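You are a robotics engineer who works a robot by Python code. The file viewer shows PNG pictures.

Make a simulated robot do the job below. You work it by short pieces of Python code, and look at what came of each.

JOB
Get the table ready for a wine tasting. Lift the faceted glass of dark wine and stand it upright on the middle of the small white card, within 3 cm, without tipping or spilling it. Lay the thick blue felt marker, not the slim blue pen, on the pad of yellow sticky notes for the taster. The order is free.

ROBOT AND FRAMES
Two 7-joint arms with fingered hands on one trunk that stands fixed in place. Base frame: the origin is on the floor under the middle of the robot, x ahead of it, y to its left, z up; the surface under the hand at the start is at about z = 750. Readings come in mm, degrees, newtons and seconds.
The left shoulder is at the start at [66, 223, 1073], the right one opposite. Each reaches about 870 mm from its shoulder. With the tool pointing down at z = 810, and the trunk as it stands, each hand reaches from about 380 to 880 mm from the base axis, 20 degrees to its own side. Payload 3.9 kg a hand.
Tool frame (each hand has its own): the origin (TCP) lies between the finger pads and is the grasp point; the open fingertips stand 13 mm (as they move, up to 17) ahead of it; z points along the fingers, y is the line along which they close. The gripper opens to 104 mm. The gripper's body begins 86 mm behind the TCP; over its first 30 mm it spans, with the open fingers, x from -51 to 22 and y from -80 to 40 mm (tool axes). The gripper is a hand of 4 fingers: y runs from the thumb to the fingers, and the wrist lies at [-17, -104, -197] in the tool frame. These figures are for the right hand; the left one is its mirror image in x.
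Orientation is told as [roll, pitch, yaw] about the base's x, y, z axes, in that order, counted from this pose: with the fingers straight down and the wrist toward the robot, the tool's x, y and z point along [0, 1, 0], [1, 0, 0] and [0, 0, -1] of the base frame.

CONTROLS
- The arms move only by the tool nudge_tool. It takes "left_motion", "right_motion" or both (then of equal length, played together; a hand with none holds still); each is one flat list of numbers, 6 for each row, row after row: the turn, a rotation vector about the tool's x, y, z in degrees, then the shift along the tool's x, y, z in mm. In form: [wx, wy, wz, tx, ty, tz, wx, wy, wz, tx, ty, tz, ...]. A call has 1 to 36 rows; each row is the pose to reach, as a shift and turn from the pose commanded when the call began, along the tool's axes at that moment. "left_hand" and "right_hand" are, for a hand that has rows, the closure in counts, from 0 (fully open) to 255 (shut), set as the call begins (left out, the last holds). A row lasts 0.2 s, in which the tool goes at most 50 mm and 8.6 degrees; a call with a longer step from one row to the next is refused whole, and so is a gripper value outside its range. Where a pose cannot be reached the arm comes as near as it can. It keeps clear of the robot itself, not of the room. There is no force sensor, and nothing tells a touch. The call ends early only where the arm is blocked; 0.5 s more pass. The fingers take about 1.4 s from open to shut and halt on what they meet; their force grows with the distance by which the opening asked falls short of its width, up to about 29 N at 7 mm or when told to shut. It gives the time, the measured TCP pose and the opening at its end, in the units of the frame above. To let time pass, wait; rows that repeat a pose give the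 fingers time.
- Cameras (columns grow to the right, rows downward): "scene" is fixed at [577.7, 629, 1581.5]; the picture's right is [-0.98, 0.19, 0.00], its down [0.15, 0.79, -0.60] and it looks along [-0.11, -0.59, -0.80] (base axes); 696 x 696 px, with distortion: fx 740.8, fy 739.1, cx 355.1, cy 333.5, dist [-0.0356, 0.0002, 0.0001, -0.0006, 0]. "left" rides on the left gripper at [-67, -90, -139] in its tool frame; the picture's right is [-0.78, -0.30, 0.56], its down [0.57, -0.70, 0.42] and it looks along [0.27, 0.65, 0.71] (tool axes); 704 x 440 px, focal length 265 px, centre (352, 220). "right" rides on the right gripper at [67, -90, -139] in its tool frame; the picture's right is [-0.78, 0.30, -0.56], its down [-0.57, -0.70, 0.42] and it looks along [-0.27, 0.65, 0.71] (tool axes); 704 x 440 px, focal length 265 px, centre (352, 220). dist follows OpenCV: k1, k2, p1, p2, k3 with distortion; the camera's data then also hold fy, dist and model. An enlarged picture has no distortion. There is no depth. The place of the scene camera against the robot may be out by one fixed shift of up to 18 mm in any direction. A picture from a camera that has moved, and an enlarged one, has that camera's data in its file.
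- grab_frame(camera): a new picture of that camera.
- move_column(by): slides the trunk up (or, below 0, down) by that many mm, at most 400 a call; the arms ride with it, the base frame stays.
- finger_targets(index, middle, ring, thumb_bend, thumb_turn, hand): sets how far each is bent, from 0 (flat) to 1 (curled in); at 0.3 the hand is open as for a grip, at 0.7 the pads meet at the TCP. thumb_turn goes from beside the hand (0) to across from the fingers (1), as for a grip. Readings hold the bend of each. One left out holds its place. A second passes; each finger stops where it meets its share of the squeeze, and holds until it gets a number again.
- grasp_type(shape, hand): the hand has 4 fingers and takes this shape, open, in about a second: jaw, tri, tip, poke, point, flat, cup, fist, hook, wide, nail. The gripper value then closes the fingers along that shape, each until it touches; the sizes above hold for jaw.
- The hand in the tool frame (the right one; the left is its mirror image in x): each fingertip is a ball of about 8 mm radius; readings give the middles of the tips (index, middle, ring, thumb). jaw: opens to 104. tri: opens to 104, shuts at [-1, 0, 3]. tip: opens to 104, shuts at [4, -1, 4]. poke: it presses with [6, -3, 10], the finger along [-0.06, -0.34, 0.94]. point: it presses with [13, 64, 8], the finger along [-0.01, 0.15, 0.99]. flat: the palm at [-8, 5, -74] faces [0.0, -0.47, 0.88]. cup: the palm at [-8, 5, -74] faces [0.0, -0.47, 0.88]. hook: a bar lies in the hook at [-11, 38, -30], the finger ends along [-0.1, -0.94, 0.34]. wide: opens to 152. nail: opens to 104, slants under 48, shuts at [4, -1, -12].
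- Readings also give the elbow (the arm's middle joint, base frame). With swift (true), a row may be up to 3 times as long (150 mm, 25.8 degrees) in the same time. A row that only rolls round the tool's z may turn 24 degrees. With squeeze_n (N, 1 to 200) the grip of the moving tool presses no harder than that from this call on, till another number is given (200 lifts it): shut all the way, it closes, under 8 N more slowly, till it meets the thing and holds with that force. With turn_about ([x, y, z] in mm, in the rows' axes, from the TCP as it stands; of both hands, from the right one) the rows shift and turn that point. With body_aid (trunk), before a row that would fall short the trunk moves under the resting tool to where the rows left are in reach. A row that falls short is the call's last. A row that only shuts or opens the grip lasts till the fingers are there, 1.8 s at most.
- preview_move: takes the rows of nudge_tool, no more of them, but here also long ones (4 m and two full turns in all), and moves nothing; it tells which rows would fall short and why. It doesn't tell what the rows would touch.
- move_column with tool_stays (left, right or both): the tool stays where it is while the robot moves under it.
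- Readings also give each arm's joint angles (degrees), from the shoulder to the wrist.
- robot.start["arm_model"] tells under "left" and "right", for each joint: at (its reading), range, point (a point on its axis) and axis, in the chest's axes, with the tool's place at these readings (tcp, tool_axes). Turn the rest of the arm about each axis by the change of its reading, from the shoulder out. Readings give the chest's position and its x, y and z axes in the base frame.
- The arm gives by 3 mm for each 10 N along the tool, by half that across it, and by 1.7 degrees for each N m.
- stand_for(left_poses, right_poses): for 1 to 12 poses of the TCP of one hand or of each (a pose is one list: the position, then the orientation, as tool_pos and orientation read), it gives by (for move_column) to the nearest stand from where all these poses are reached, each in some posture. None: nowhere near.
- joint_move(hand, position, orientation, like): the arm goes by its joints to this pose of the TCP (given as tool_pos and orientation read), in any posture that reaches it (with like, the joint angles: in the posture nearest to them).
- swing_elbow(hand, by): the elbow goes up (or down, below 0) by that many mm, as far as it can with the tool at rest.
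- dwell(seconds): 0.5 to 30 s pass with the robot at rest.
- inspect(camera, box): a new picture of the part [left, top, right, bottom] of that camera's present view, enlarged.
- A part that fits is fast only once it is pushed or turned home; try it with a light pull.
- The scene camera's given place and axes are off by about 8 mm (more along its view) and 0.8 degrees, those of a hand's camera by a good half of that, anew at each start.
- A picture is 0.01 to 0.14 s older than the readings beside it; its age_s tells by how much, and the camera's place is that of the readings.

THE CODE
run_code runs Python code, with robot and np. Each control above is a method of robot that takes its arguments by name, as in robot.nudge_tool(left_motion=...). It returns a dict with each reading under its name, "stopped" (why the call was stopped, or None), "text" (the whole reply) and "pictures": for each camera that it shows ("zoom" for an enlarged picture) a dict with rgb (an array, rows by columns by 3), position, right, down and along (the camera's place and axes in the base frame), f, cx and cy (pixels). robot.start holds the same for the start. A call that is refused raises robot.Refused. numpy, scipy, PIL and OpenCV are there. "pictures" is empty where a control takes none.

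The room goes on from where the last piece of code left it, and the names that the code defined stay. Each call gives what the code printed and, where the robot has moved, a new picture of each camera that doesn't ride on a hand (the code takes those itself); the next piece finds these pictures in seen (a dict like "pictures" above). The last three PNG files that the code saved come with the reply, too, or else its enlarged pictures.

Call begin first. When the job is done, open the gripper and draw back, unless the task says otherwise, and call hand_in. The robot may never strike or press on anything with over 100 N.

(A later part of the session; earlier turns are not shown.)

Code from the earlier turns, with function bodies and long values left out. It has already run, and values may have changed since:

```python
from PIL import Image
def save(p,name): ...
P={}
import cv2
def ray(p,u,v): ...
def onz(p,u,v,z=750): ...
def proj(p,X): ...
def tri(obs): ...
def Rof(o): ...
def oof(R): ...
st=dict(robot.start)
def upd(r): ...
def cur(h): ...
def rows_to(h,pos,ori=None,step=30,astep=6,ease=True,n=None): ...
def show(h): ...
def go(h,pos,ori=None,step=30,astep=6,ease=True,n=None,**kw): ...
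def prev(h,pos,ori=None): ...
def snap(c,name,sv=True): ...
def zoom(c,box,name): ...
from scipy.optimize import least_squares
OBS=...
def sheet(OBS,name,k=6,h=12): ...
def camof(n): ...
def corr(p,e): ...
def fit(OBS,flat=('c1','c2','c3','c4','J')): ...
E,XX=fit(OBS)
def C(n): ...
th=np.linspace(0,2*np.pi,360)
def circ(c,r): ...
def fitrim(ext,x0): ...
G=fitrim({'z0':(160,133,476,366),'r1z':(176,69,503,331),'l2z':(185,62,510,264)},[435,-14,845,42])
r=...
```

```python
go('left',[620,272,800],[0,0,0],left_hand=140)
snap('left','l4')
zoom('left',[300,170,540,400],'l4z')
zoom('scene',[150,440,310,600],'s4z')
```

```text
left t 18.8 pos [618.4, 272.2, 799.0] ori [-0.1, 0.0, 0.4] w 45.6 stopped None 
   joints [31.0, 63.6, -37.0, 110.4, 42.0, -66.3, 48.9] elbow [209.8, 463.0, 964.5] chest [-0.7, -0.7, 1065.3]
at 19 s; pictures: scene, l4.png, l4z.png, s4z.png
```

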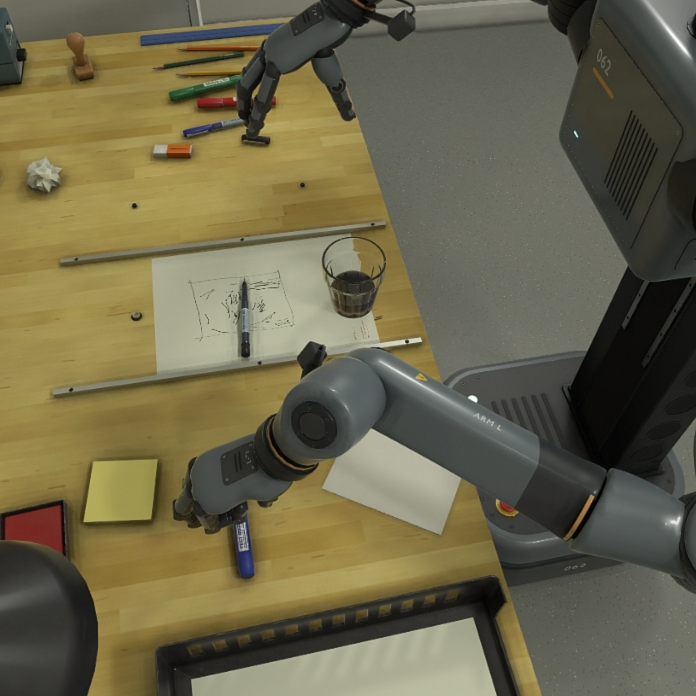

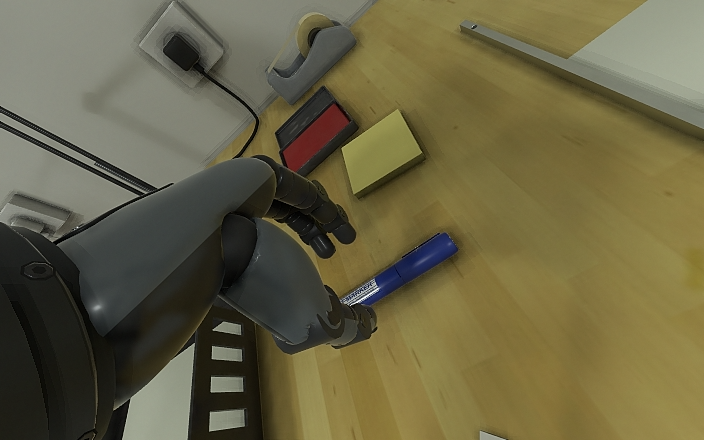

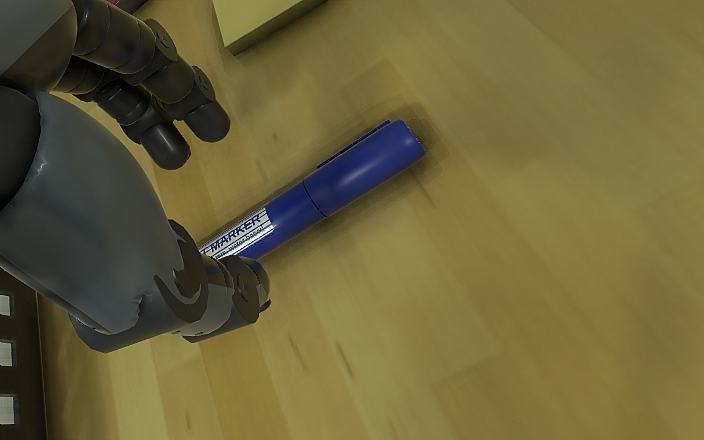

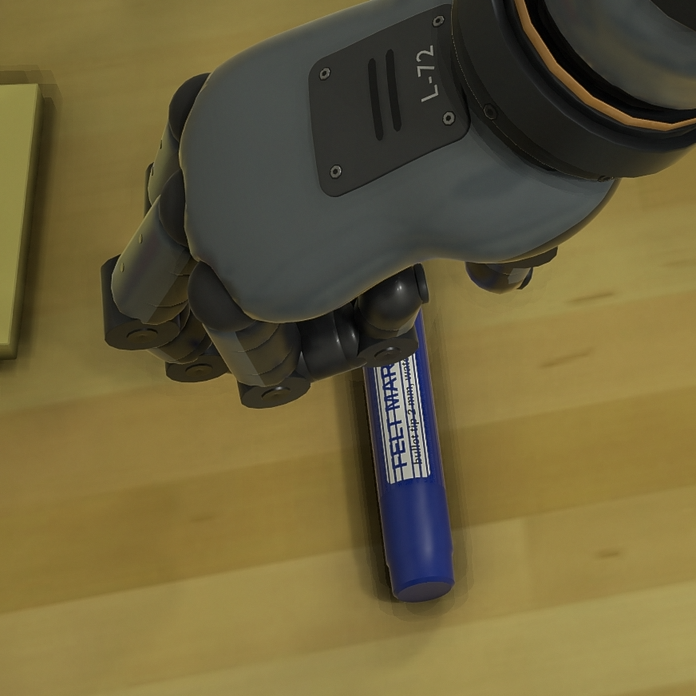

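```python
OBS['p1'].update({'l3':(425,154),'l4':(397.5,109)})
OBS['p2'].update({'l3':(449,196),'l4':(423,152.5)})
OBS['p3'].update({'l3':(391,226),'l4':(355,194)})
OBS['p4'].update({'l3':(375,185),'l4':(341.5,148)})
OBS['c2'].update({'l3':(505,417),'l4':(480,431)})
OBS['B'].update({'l3':(647,44)})
E,XX=fit(OBS)
for z in (754,757,760):
    a=onz(C('l4z'),304,181,z);b=onz(C('l4z'),327,218,z);print(z,'seam',a,b,(a+b)/2,'cap end',onz(C('l4z'),412,139,z), 'scene seam',onz(C('z1'),517,221,z),'tail',onz(C('s4z'),422,585,z))
print(tri([(C('l4z'),412,139),(C('z1'),505,127),(C('right0'),76,226),(C('r1'),90,100)]))
print('fingertips',st['left_fingertips'])
p,Rm=cur('left')
print(proj(C('l4z'),[p+Rm@np.array(t) for t in st['left_fingertips']]))
print(proj(C('s4z'),[p+Rm@np.array(t) for t in st['left_fingertips']]))
print('inkpad',onz(C('l4'),358,125,762),onz(C('l4'),300,178,762))
```

```text
rms 0.6330446812921007 z0 748.7410685659763 2.645791225499839
{'scene': array([-0.1 ,  1.35, -0.71, -1.31,  5.65, 20.12]), 'left': array([-0.28,  0.52, -0.16,  1.01, -0.82, -0.34]), 'right': array([ 0.04, -0.09, -0.27,  1.54,  0.45, -0.26])}
A [470.1 117.5 746.3] [('scene0', [-0.2, 0.9]), ('left0', [-0.2, 0.5]), ('right0', [0.3, 0.4]), ('r1', [-0.4, -0.4]), ('l1', [0.3, -1.0]), ('l2', [0.1, -0.1])]
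B [730.9 -48.8 746.6] [('scene0', [0.3, 0.1]), ('left0', [-0.4, 0.2]), ('right0', [0.5, 0.2]), ('r1', [-0.4, 0.6]), ('l1', [-0.3, -0.5]), ('l2', [-0.4, 0.3]), ('l3', [0.2, -0.0])]
C [573.7  63.6 752.6] [('scene0', [0.3, 0.1]), ('left0', [-0.8, 0.2]), ('right0', [0.5, -0.4]), ('r1', [-0.7, 0.2]), ('l1', [0.7, -0.4]), ('l2', [0.1, 0.1])]
c1 [463.7 164.4 748.7] [('scene0', [0.2, -0.9]), ('left0', [-0.3, 0.1]), ('l1', [0.2, -0.1]), ('l2', [-0.2, 0.4])]
c2 [520.7 251.4 748.8] [('scene0', [0.4, 0.3]), ('left0', [-0.1, 0.2]), ('l1', [1.6, -0.4]), ('l2', [0.8, -0.4]), ('l3', [0.3, -0.6]), ('l4', [-1.4, 0.3])]
c3 [340.5 246.3 748.7] [('scene0', [0.1, -0.5]), ('left0', [-0.2, 0.3]), ('l2', [-0.1, -0.1])]
c4 [397.8 334.  748.8] [('scene0', [-0.4, 0.6]), ('left0', [0.5, 0.1])]
p1 [783.8 172.1 755.5] [('scene0', [-0.3, 0.2]), ('left0', [-0.3, 0.1]), ('right0', [-0.7, 0.5]), ('l1', [0.2, -0.1]), ('r1', [-0.5, 0.2]), ('l3', [-0.4, -0.7]), ('l4', [0.5, -0.2])]
p2 [708.9 181.9 754.8] [('scene0', [-0.3, -0.3]), ('left0', [0.2, 0.0]), ('right0', [0.3, -0.2]), ('l1', [0.4, 0.3]), ('r1', [-0.4, -0.3]), ('l3', [0.2, -0.4]), ('l4', [-0.3, 0.6])]
p3 [718.9 256.9 755.7] [('scene0', [-0.5, -0.9]), ('left0', [0.1, 0.9]), ('right0', [0.3, 0.4]), ('l1', [1.2, 1.1]), ('r1', [0.3, -0.7]), ('l3', [-0.3, 0.5]), ('l4', [-0.7, 0.0])]
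p4 [793.2 248.1 756.5] [('scene0', [0.7, 0.6]), ('left0', [0.6, -0.6]), ('right0', [-0.3, -0.3]), ('l1', [1.1, 0.2]), ('r1', [1.5, 0.3]), ('l3', [-0.5, -1.0]), ('l4', [-0.6, 0.3])]
H [ 465.6 -272.5  747.6] [('scene0', [-0.1, -0.2]), ('r1', [-0.0, -0.2]), ('l2', [0.3, 0.2])]
I [ 729.3 -267.3  748.7] [('scene0', [0.0, 0.1]), ('r1', [-0.1, 0.2]), ('l2', [-0.2, -0.1])]
J [ 705.7 -152.2  748.7] [('scene0', [0.4, 0.2]), ('r1', [0.2, -0.3]), ('l2', [-0.3, -0.3])]
K [373.7  62.4 749.5] [('scene0', [-0.4, -0.4]), ('l2', [0.2, 0.4])]
754 seam [629.1 251.4 754. ] [610.4 249.6 754. ] [619.8 250.5 754. ] cap end [620.  206.4 754. ] scene seam [620.8 248.  754. ] tail [620.7 341.1 754. ]
757 seam [627.5 250.6 757. ] [609.1 248.8 757. ] [618.3 249.7 757. ] cap end [618.5 206.3 757. ] scene seam [620.6 249.4 757. ] tail [620.5 342.1 757. ]
760 seam [625.9 249.8 760. ] [607.8 248.1 760. ] [616.9 248.9 760. ] cap end [617.1 206.3 760. ] scene seam [620.5 250.8 760. ] tail [620.4 343.2 760. ]
(array([622.6, 205.5, 754.1]), [2.5, 1.3, 2.1, 1.7])
fingertips [[-9.6, 31.3, 4.4], [10.9, 31.3, 4.4], [29.3, -5.8, -53.9], [-0.1, -32.2, 3.0]]
[[213.1 121. ]
 [173.1 149.7]
 [ 24.5 216.7]
 [245.8 287.8]]
[[260.5 253.8]
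 [267.6 328.5]
 [400.5 275.6]
 [511.8 241.6]]
inkpad [799.2 216.5 762. ] [791.7 309.  762. ]
at 19 s; pictures: none, as the robot has not moved
```

```python
go('left',[620.5,273,770],[0,0,0],step=10)
go('left',[620.5,273,761],[0,0,0],step=4)
print(st['left_fingertips'])
zoom('left',[270,180,460,370],'l5z')
zoom('scene',[150,440,310,600],'s5z')
```

```text
left t 20.0 pos [621.7, 272.6, 771.0] ori [0.1, 0.0, -0.1] w 45.6 stopped None 
   joints [29.7, 61.6, -38.8, 107.7, 39.5, -63.2, 48.2] elbow [210.7, 457.5, 955.0] chest [-0.7, -0.8, 1065.3]
left t 21.2 pos [619.9, 273.9, 763.0] ori [-0.2, -0.1, -0.1] w 45.8 stopped None 
   joints [28.8, 61.3, -39.0, 107.5, 38.4, -62.2, 48.5] elbow [206.7, 454.6, 950.3] chest [-1.0, -0.9, 1065.3]
[[-9.6, 31.3, 4.4], [10.9, 31.3, 4.4], [29.3, -5.8, -53.9], [-0.1, -32.2, 3.0]]
at 21 s; pictures: scene, l5z.png, s5z.png
```

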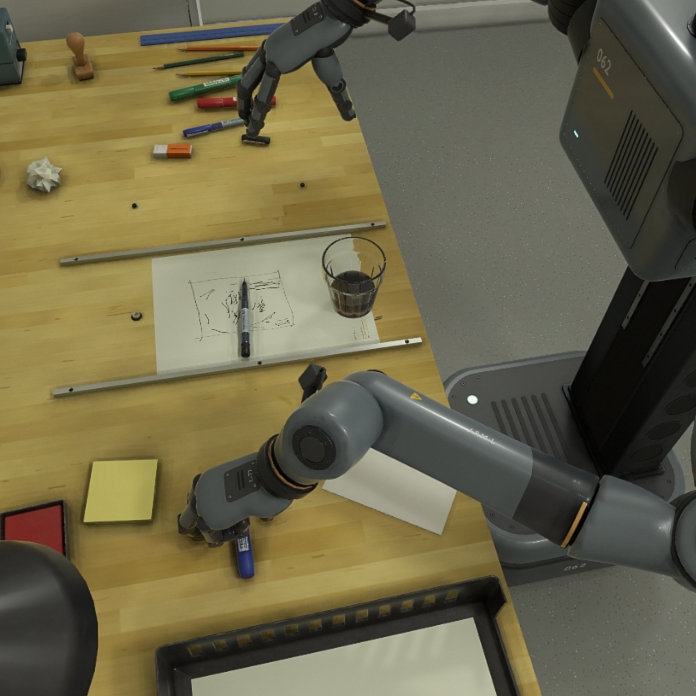

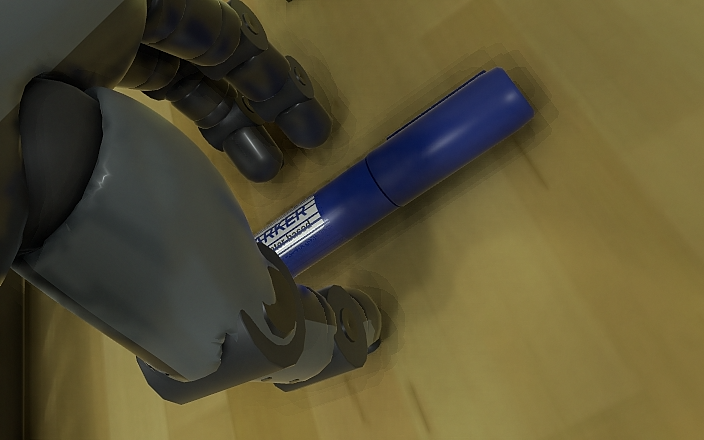

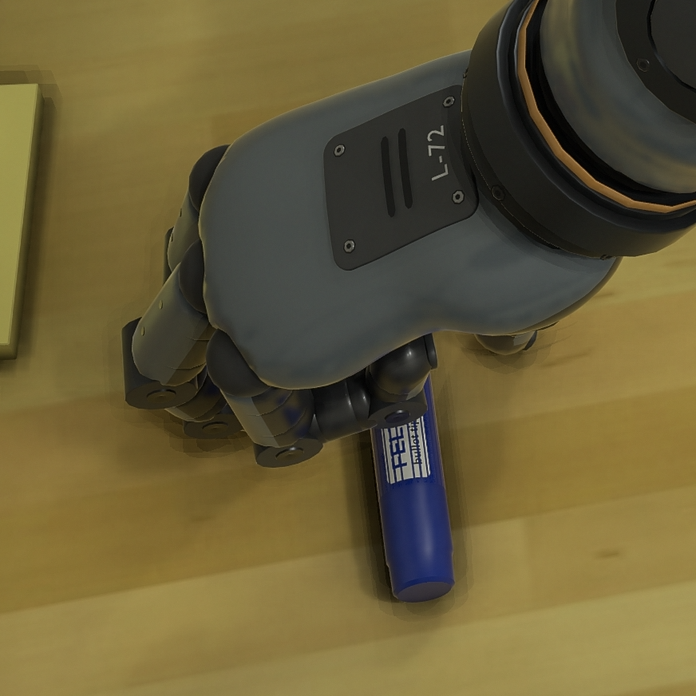

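```python
r=robot.nudge_tool(left_motion=[0]*6*1,left_hand=255,squeeze_n=10);upd(r);show('left');print(st['left_fingertips'],st['left_bend'])
r=robot.dwell(seconds=0.5);upd(r);show('left');print(st['left_fingertips'],st['left_bend'])
zoom('left',[270,180,460,370],'l6z')
zoom('scene',[150,440,310,600],'s6z')
```

```text
left t 21.9 pos [619.4, 273.7, 763.2] ori [-0.2, 0.0, -0.1] w 35.5 stopped None 
   joints [28.8, 61.3, -39.0, 107.5, 38.5, -62.3, 48.5] elbow [206.7, 454.6, 950.3] chest [-1.2, -0.9, 1065.3]
[[-9.2, 25.7, 4.4], [11.3, 22.9, 4.4], [29.3, -5.8, -53.9], [0.0, -27.8, 3.4]] [0.57, 0.58, 0.95, 0.55, 1.0]
left t 22.4 pos [619.7, 272.4, 763.5] ori [-0.1, 0.1, -0.2] w 21.2 stopped None 
   joints [28.8, 61.3, -39.0, 107.5, 38.6, -62.4, 48.5] elbow [205.5, 456.4, 950.2] chest [-1.4, -1.0, 1065.3]
[[-8.0, 16.9, 4.2], [10.8, 16.4, 3.9], [29.3, -5.8, -53.9], [0.6, -24.1, 3.2]] [0.63, 0.64, 0.95, 0.6, 1.0]
at 22 s; pictures: scene, l6z.png, s6z.png
```

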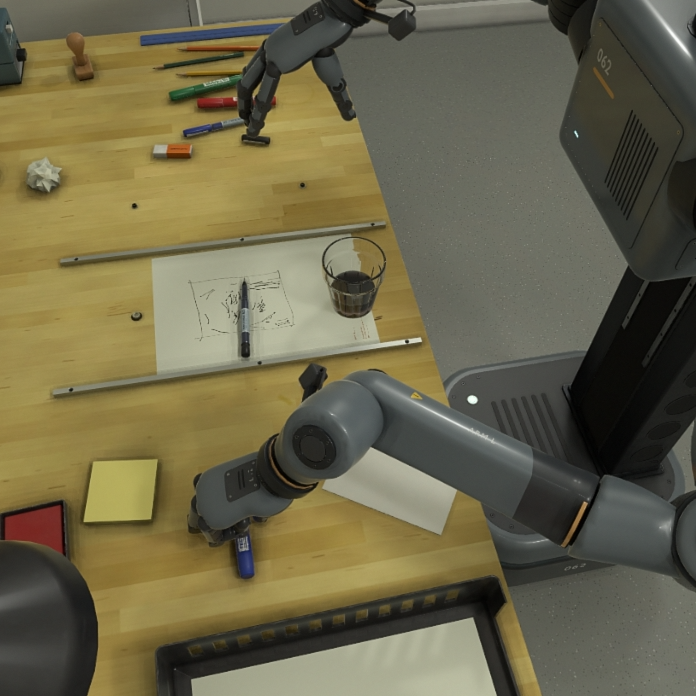

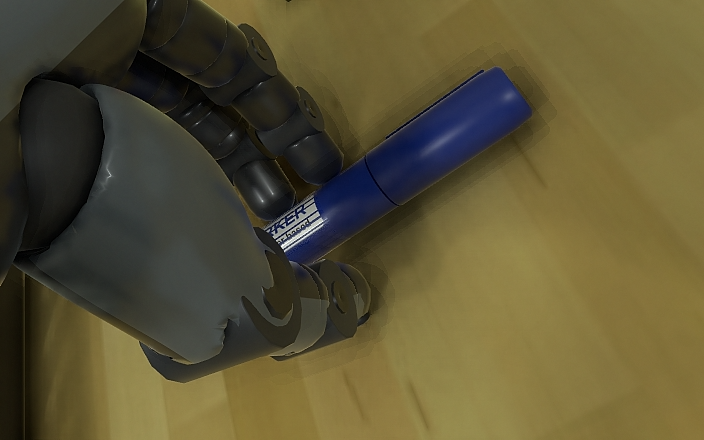

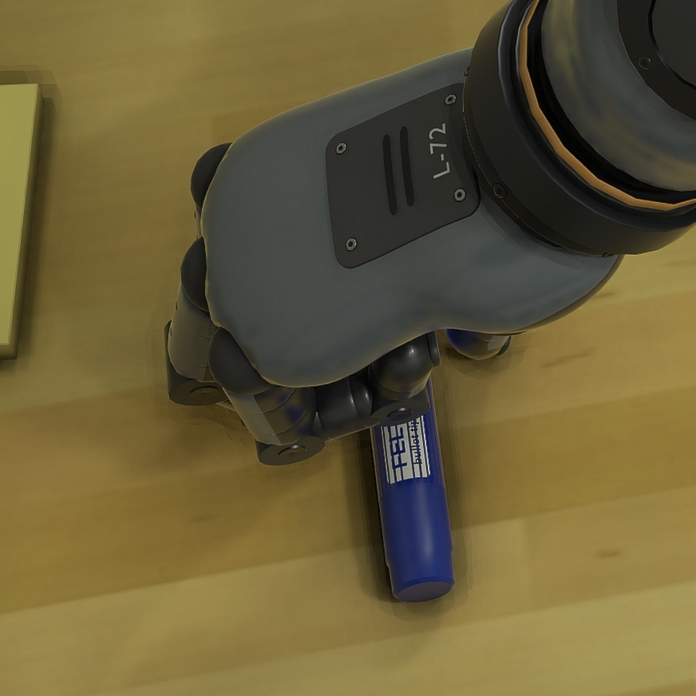

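```python
r=robot.nudge_tool(left_motion=[0,0,0,0,0,-1.5]*4);upd(r);show('left');print(st['left_fingertips'],st['left_bend'])
r=robot.dwell(seconds=1);upd(r);show('left');print(st['left_fingertips'],st['left_bend'])
zoom('left',[270,180,460,370],'l6z')
zoom('scene',[150,440,310,600],'s6z')
```

```text
left t 23.7 pos [619.5, 272.2, 763.5] ori [-0.1, 0.1, -0.2] w 8.2 stopped None 
   joints [28.8, 61.4, -39.0, 107.7, 38.5, -62.5, 48.6] elbow [206.7, 455.3, 949.6] chest [-1.1, -0.9, 1065.3]
[[-9.1, 10.0, 4.2], [11.2, 9.7, 4.0], [29.4, -6.5, -59.5], [0.5, -18.1, 3.0]] [0.67, 0.68, 0.99, 0.64, 1.0]
left t 24.7 pos [619.5, 272.2, 763.5] ori [-0.1, 0.1, -0.2] w 8.2 stopped None 
   joints [28.8, 61.4, -39.0, 107.7, 38.5, -62.5, 48.6] elbow [206.7, 455.3, 949.6] chest [-1.1, -0.9, 1065.3]
[[-9.1, 10.0, 4.2], [11.2, 9.7, 4.0], [30.1, -5.3, -63.5], [0.5, -18.1, 3.0]] [0.68, 0.68, 1.0, 0.64, 1.0]
at 25 s; pictures: scene, l6z.png, s6z.png
```

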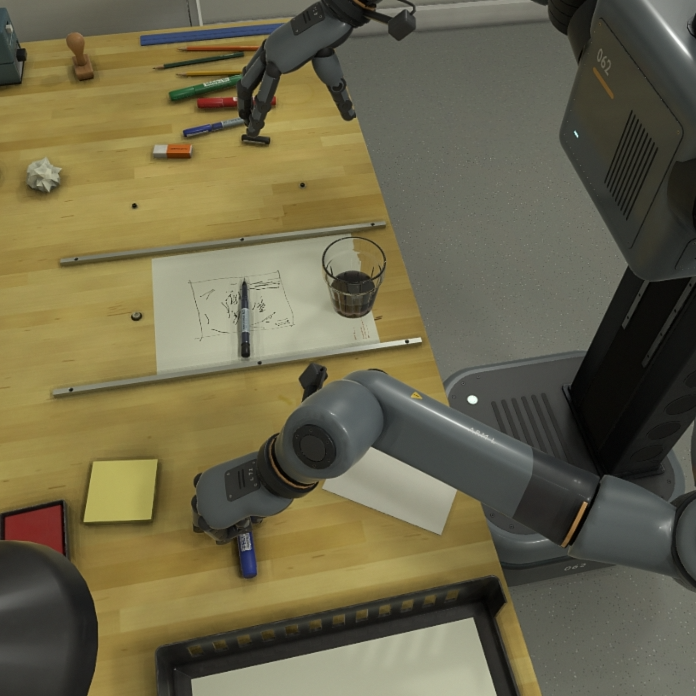

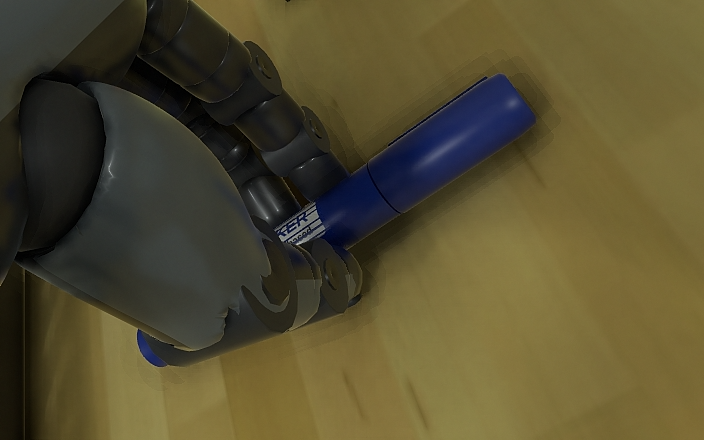

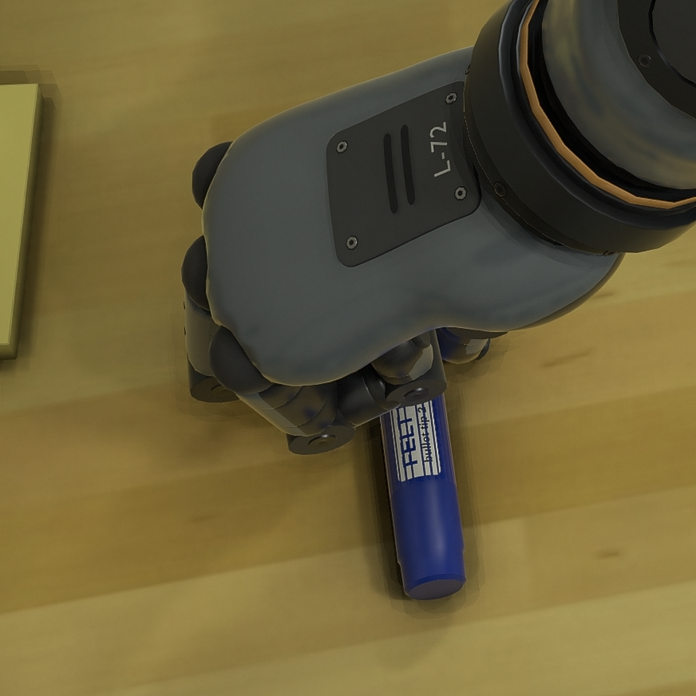

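```python
pick_z=st['left_tool_pos'][2]
go('left',[619.5,272.5,800],[0,0,0],step=8);print(st['left_fingertips'],st['left_bend'])
zoom('left',[270,180,460,370],'l7z')
zoom('scene',[150,440,310,600],'s7z')
```

```text
left t 26.4 pos [619.5, 273.4, 799.7] ori [-0.1, 0.0, 0.4] w 8.2 stopped None 
   joints [30.8, 63.3, -36.5, 110.2, 42.0, -66.5, 48.4] elbow [211.0, 457.9, 966.6] chest [-0.7, -0.8, 1065.3]
[[-9.1, 10.0, 4.2], [11.2, 9.7, 4.0], [30.1, -5.3, -63.5], [0.5, -18.1, 3.0]] [0.67, 0.68, 1.0, 0.64, 1.0]
at 26 s; pictures: scene, l7z.png, s7z.png
```

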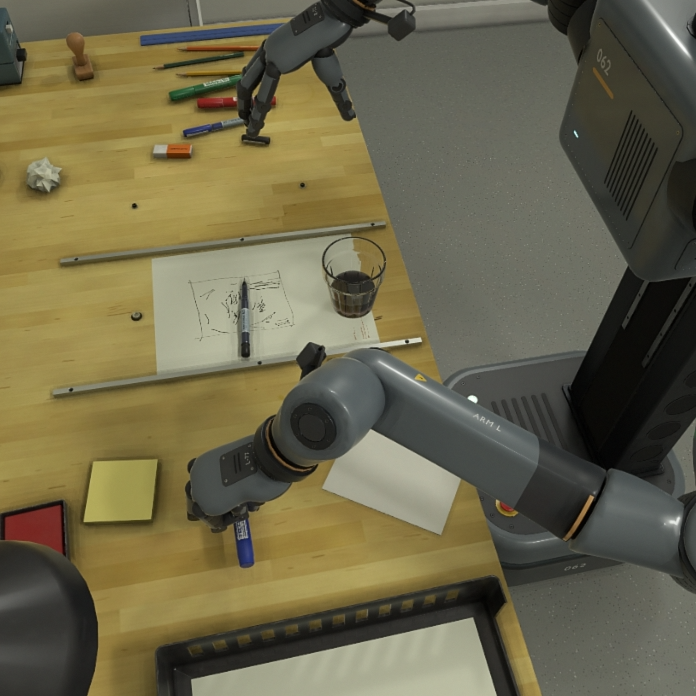

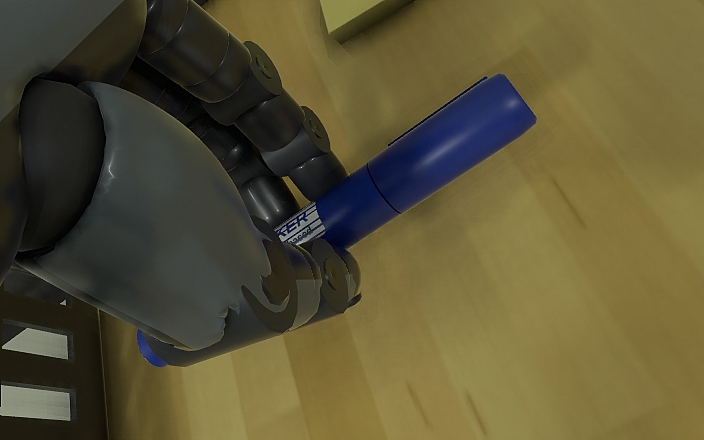

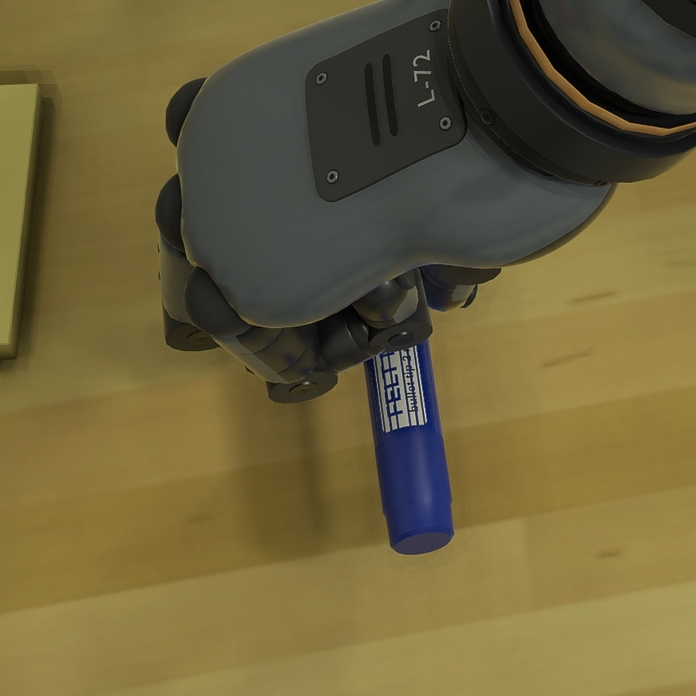

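```python
T=onz(C('l4z'),224,46,755.7);print(T)
for dz in (7,8,9,10,11,12): print(dz,proj(C('l4z'),T-[0,0,dz]))
padc=np.mean([XX[k] for k in('p1','p2','p3','p4')],0);print(padc)
go('left',[padc[0]+3.5,padc[1]-1,800],[0,0,-7],step=20)
go('left',[padc[0]+3.5,padc[1]-1,784],[0,0,-7],step=8)
print(st['left_fingertips'])
zoom('left',[260,170,480,390],'l8z')
zoom('scene',[40,410,200,570],'s8z')
```

```text
[719.9 258.  755.7]
7 [[231.1  52.4]]
8 [[232.1  53.3]]
9 [[233.1  54.2]]
10 [[234.1  55.1]]
11 [[235.  56.]]
12 [[236.   56.9]]
[751.2 214.8 755.6]
left t 29.1 pos [754.4, 213.2, 799.2] ori [0.0, -0.2, -7.0] w 8.2 stopped None 
   joints [54.8, 41.4, -46.4, 72.4, 47.4, -60.1, 30.5] elbow [321.3, 357.7, 969.4] chest [0.7, -0.2, 1066.4]
left t 30.1 pos [755.1, 213.5, 784.3] ori [0.0, 0.3, -7.0] w 8.2 stopped None 
   joints [54.3, 40.5, -46.9, 70.8, 47.1, -59.1, 30.0] elbow [320.1, 352.9, 967.9] chest [0.7, -0.3, 1066.4]
[[-9.1, 10.0, 4.2], [11.2, 9.7, 4.0], [30.1, -5.3, -63.5], [0.5, -18.1, 3.0]]
at 30 s; pictures: scene, l8z.png, s8z.png
```

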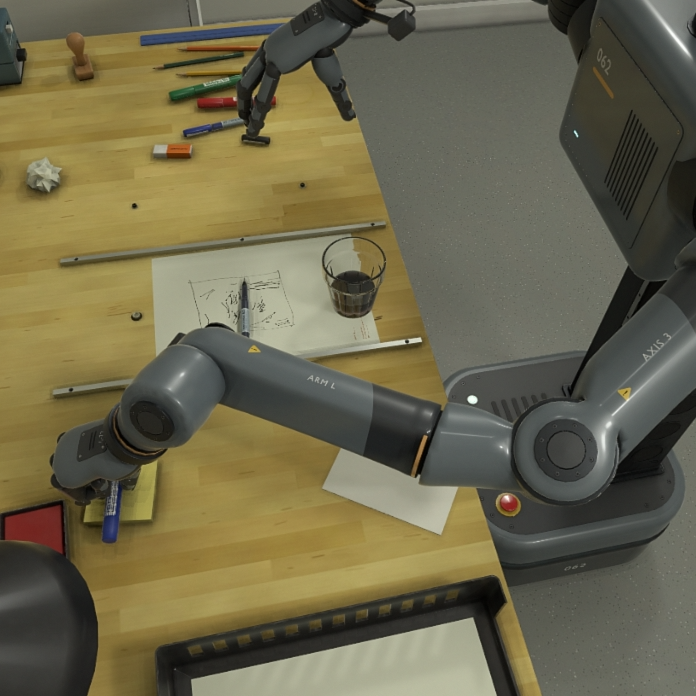

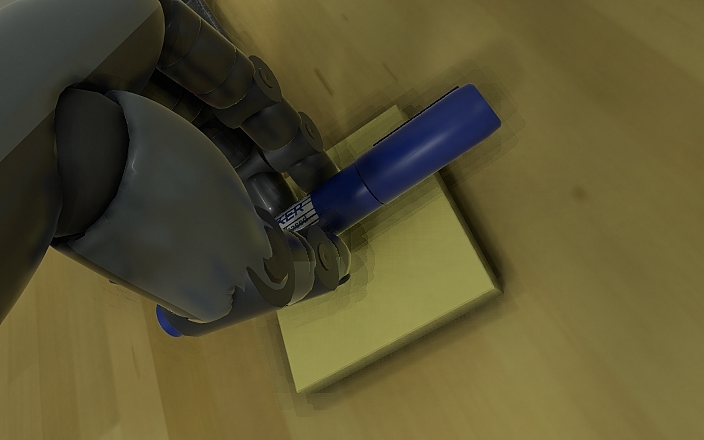

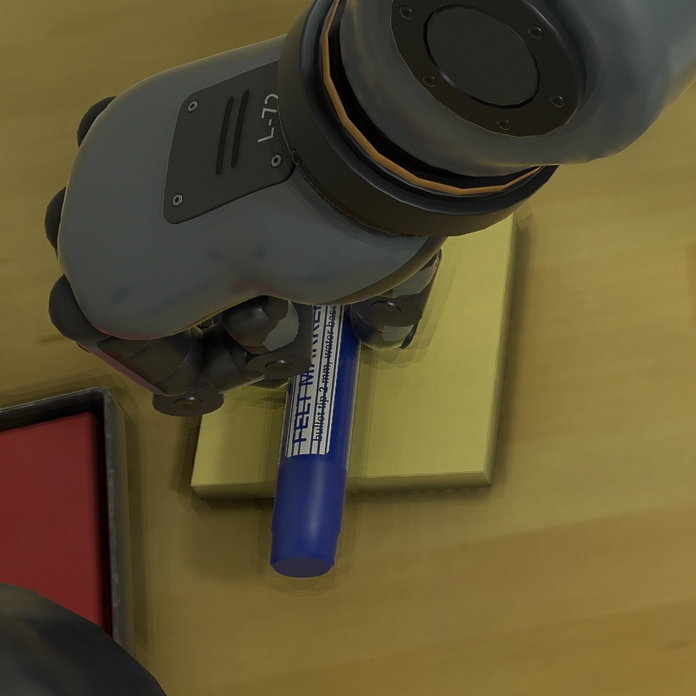

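```python
zc=784.3-8
a=onz(C('s8z'),302,564,zc);b=onz(C('l8z'),487,104,zc);print(a,b,(a+b)/2,padc)
print(onz(C('l8z'),397,105,756),onz(C('l8z'),499,287,756),onz(C('l8z'),297,391,756))
go('left',[753.5,213.5,774],[0,0,-7],step=3)
print(st['left_fingertips'])
zoom('left',[260,170,480,390],'l9z')
zoom('scene',[40,410,200,570],'s9z')
```

```text
[762.6 283.6 776.3] [746.5 148.3 776.3] [754.5 216.  776.3] [751.2 214.8 755.6]
[783.4 172.4 756. ] [707.5 181.6 756. ] [718.8 258.8 756. ]
left t 31.5 pos [754.3, 214.0, 774.0] ori [0.1, -0.3, -7.0] w 8.2 stopped None 
   joints [53.1, 40.3, -47.1, 71.0, 46.0, -57.6, 30.6] elbow [319.2, 351.6, 961.7] chest [0.8, -0.3, 1066.4]
[[-9.1, 10.0, 4.2], [11.2, 9.7, 4.0], [30.1, -5.3, -63.5], [0.5, -18.1, 3.0]]
at 32 s; pictures: scene, l9z.png, s9z.png
```

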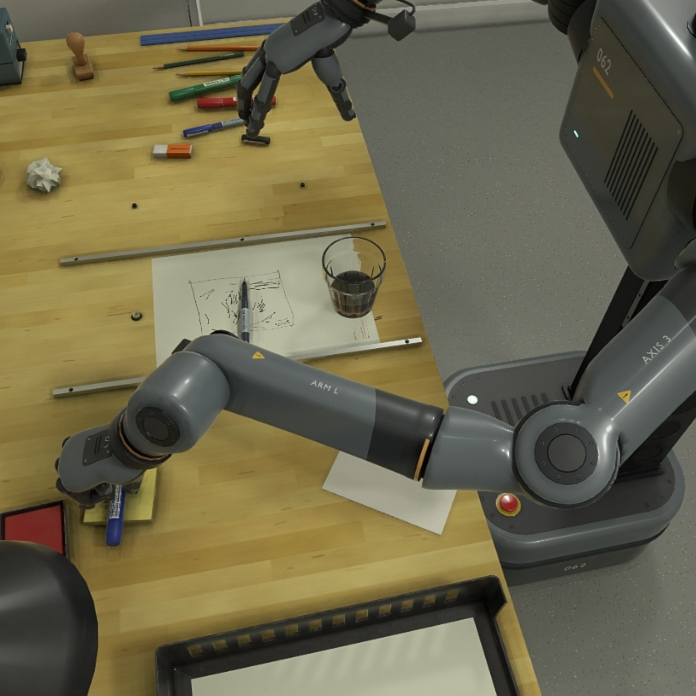

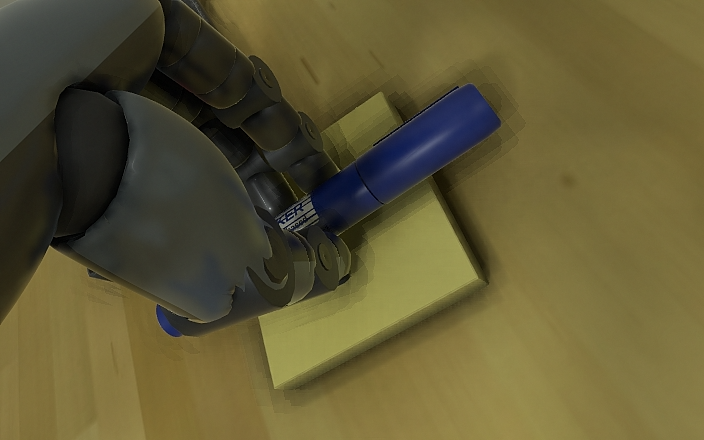

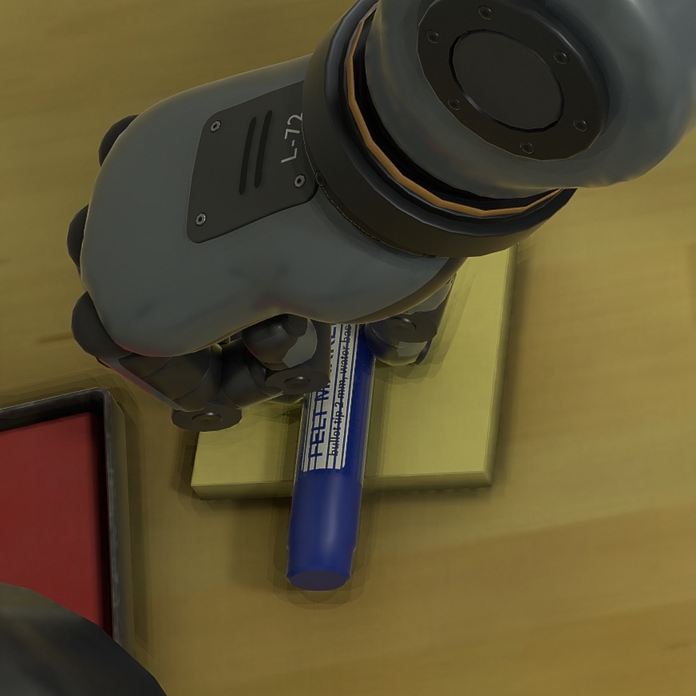

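```python
r=robot.nudge_tool(left_motion=[0,0,0,0,-0.5,0.5]*2);upd(r);show('left')
for c in (215,195,170):
    r=robot.nudge_tool(left_motion=[0]*6*3,left_hand=c);upd(r);print(c,st['left_tool_pos'],st['left_width'],st['left_fingertips'])
r=robot.dwell(seconds=1);upd(r)
zoom('left',[260,170,480,390],'l10z')
zoom('scene',[40,410,200,570],'s10z')
```

```text
left t 32.3 pos [752.0, 212.9, 773.0] ori [0.1, -0.3, -7.0] w 8.2 stopped None 
   joints [53.0, 40.4, -47.1, 71.2, 45.9, -57.6, 30.7] elbow [319.2, 351.6, 961.7] chest [0.7, -0.3, 1066.4]
215 [752.0, 212.7, 773.1] 14.1 [[-8.1, 16.5, 4.4], [10.7, 15.5, 3.6], [30.1, -8.4, -56.9], [0.5, -18.1, 3.0]]
195 [752.0, 212.7, 773.0] 20.8 [[-9.3, 20.1, 4.4], [11.0, 19.7, 3.5], [30.4, -7.3, -54.3], [0.1, -21.2, 2.5]]
170 [752.0, 212.7, 773.1] 29.6 [[-8.6, 25.2, 5.0], [11.2, 25.2, 3.7], [30.4, -7.3, -54.3], [-0.4, -26.2, 2.5]]
at 42 s; pictures: scene, l10z.png, s10z.png
```

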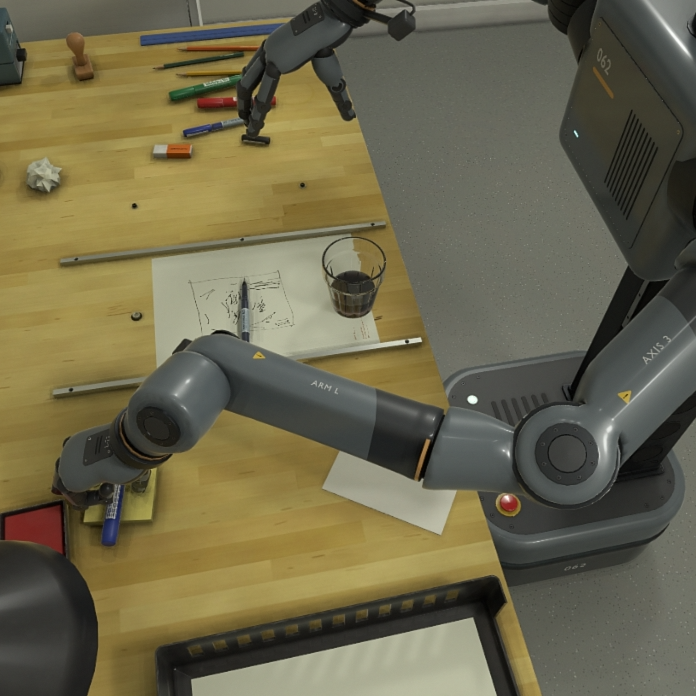

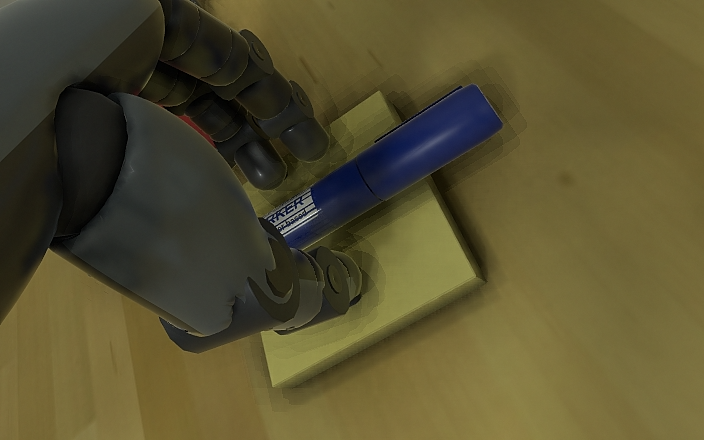

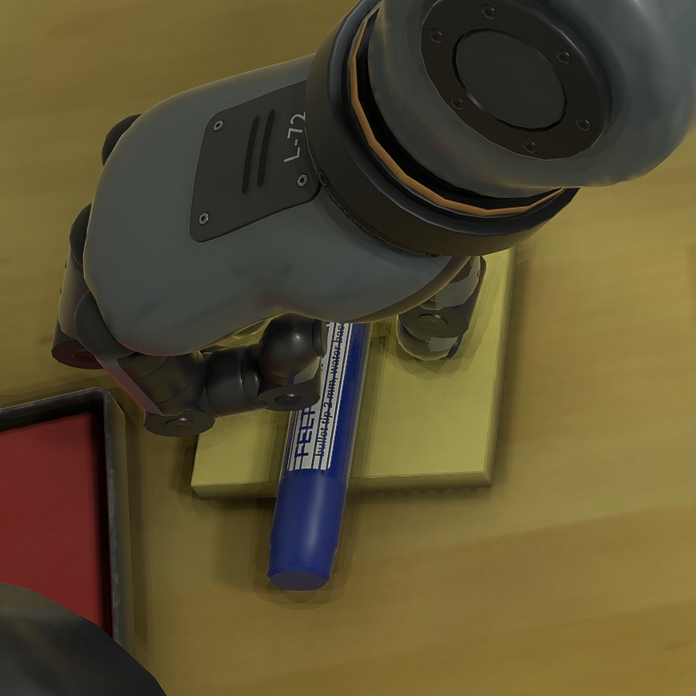

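```python
go('left',[752,212.7,815],[0,0,-7],step=8)
zoom('left',[260,170,480,390],'l11z')
go('left',[640,260,900],[0,0,-7],step=30)
zoom('scene',[40,410,200,570],'s11z')
snap('left','l12')
```

```text
left t 43.6 pos [752.5, 213.6, 815.9] ori [0.0, 0.3, -7.1] w 29.6 stopped None 
   joints [55.9, 42.7, -46.4, 73.9, 49.0, -62.1, 30.7] elbow [322.5, 361.0, 979.5] chest [0.7, -0.4, 1066.6]
left t 45.5 pos [640.7, 260.7, 900.1] ori [0.2, -0.1, -7.0] w 29.7 stopped None 
   joints [42.8, 65.2, -33.3, 108.4, 56.4, -72.9, 37.9] elbow [242.7, 455.7, 1004.0] chest [0.6, -0.3, 1066.1]
at 45 s; pictures: scene, l11z.png, s11z.png, l12.png
```

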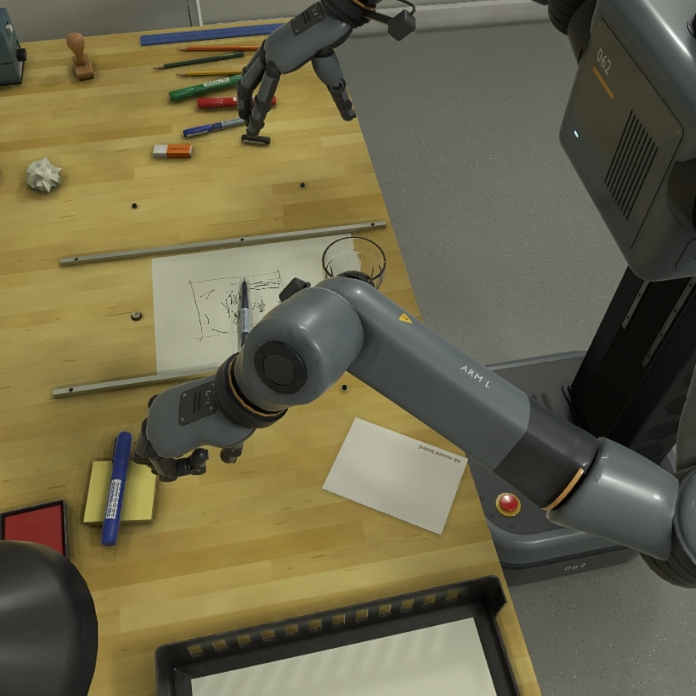

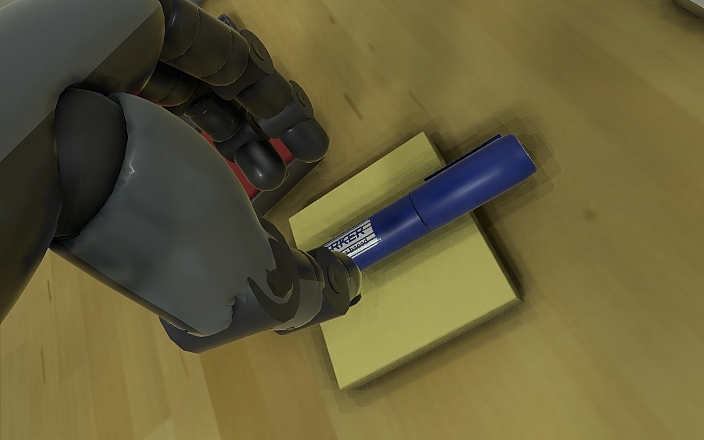

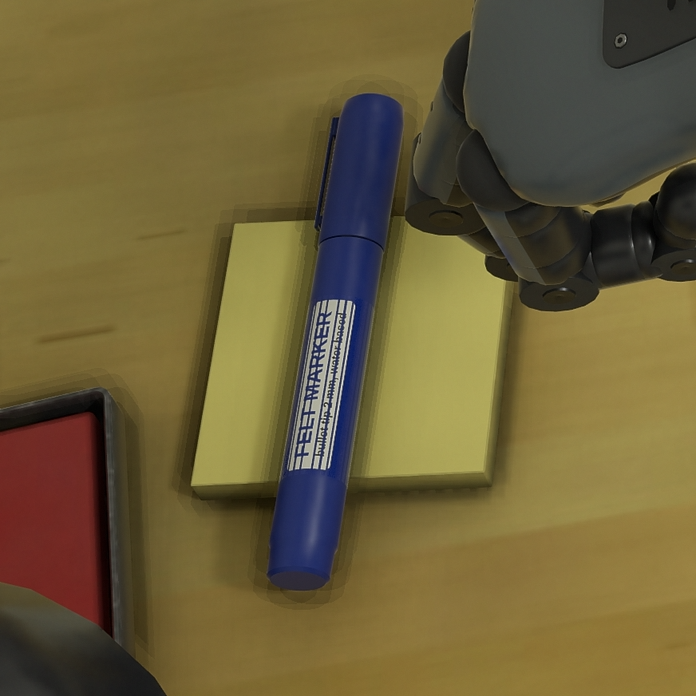

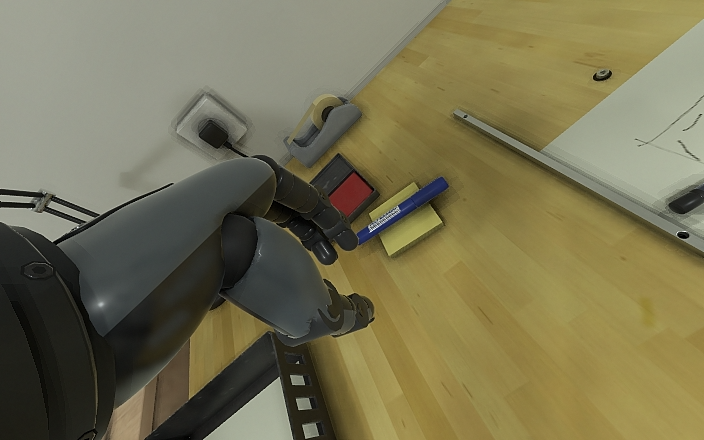

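```python
go('left',[480,380,1000],[0,0,-10],step=40)
r=robot.grasp_type(shape='jaw',hand='left');upd(r)
prev('left',[400,490,1000],[0,0,-40])
prev('right',[431.5,-15.5,920],[0,0,0])
prev('right',[431.5,-15.5,825],[0,0,0])
prev('right',[430,255,825],[0,0,0])
G=fitrim({'z0':(160,133,476,366),'r1z':(176,69,503,331),'l2z':(185,62,510,264)},[435,-14,845,42])
```

```text
left t 47.6 pos [478.9, 379.3, 999.1] ori [-0.2, -0.1, -9.8] w 29.7 stopped None 
   joints [-7.4, 81.4, 31.3, 127.5, 83.6, -79.8, 22.7] elbow [76.9, 513.4, 1035.6] chest [0.7, -0.1, 1066.1]
every row is in reach
left fingertips at the last pose, as now bent (base frame): [[436.0, 442.0, 997.0], [452.0, 459.0, 995.0], [463.0, 480.0, 998.0], [355.0, 526.0, 998.0]]
every row is in reach
right fingertips at the last pose, as now bent (base frame): [[490.0, -4.0, 918.0], [491.0, -27.0, 917.0], [491.0, -51.0, 921.0], [371.0, -16.0, 920.0]]
every row is in reach
right fingertips at the last pose, as now bent (base frame): [[490.0, -4.0, 823.0], [491.0, -27.0, 822.0], [491.0, -51.0, 826.0], [371.0, -16.0, 825.0]]
every row is in reach
right fingertips at the last pose, as now bent (base frame): [[488.0, 267.0, 823.0], [489.0, 244.0, 822.0], [489.0, 220.0, 826.0], [369.0, 255.0, 825.0]]
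[432.1 -21.3 835.8  41.8] [ 0.6 -0.1 -0.8  1.3 -0.9 -0.3  1.1  0.6  0.8 -0.  -1.  -1.2]
at 49 s; pictures: scene
```

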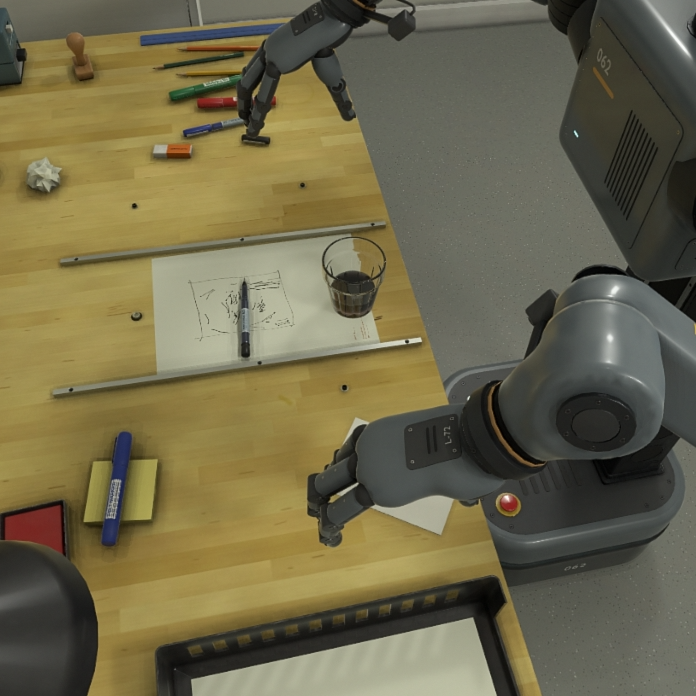

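```python
go('left',[410,490,1000],[0,0,-50],step=40)
go('right',[432,-16,900],[0,0,0],step=30)
r=robot.nudge_tool(right_motion=[0]*6,right_hand=45);upd(r);print(st['right_width'],st['right_fingertips'],st['right_bend'])
snap('left','l13');snap('right','r13')
q=proj(C('l13'),[432,-16,880])[0];print(q)
zoom('left',[max(0,q[0]-70),max(0,q[1]-60),max(0,q[0]-70)+140,max(0,q[1]-60)+120],'l13z')
zoom('scene',[260,120,460,320],'s13z')
save(P['r13'],'r13.png')
```

```text
left t 50.9 pos [409.0, 488.8, 999.6] ori [-0.1, -0.2, -49.8] w 103.0 stopped None 
   joints [-7.8, 73.5, 45.1, 105.4, 108.6, -101.1, -35.3] elbow [70.5, 506.9, 1002.4] chest [-1.4, 0.8, 1067.6]
right t 52.7 pos [430.6, -17.1, 900.1] ori [-0.1, 0.0, 0.0] w 103.7 stopped None 
   joints [76.3, 53.6, -59.0, 126.2, -122.0, 94.9, -96.2] elbow [335.4, -374.8, 1084.1] chest [-0.9, 0.9, 1067.6]
86.8 [[10.2, 48.6, 4.1], [-10.8, 49.7, 4.0], [-34.0, 51.0, 0.6], [0.1, -48.5, 4.3]] [0.38, 0.37, 0.37, 0.37, 0.98]
[462.4  -3.8]
at 54 s; pictures: scene, l13z.png, s13z.png, r13.png
```

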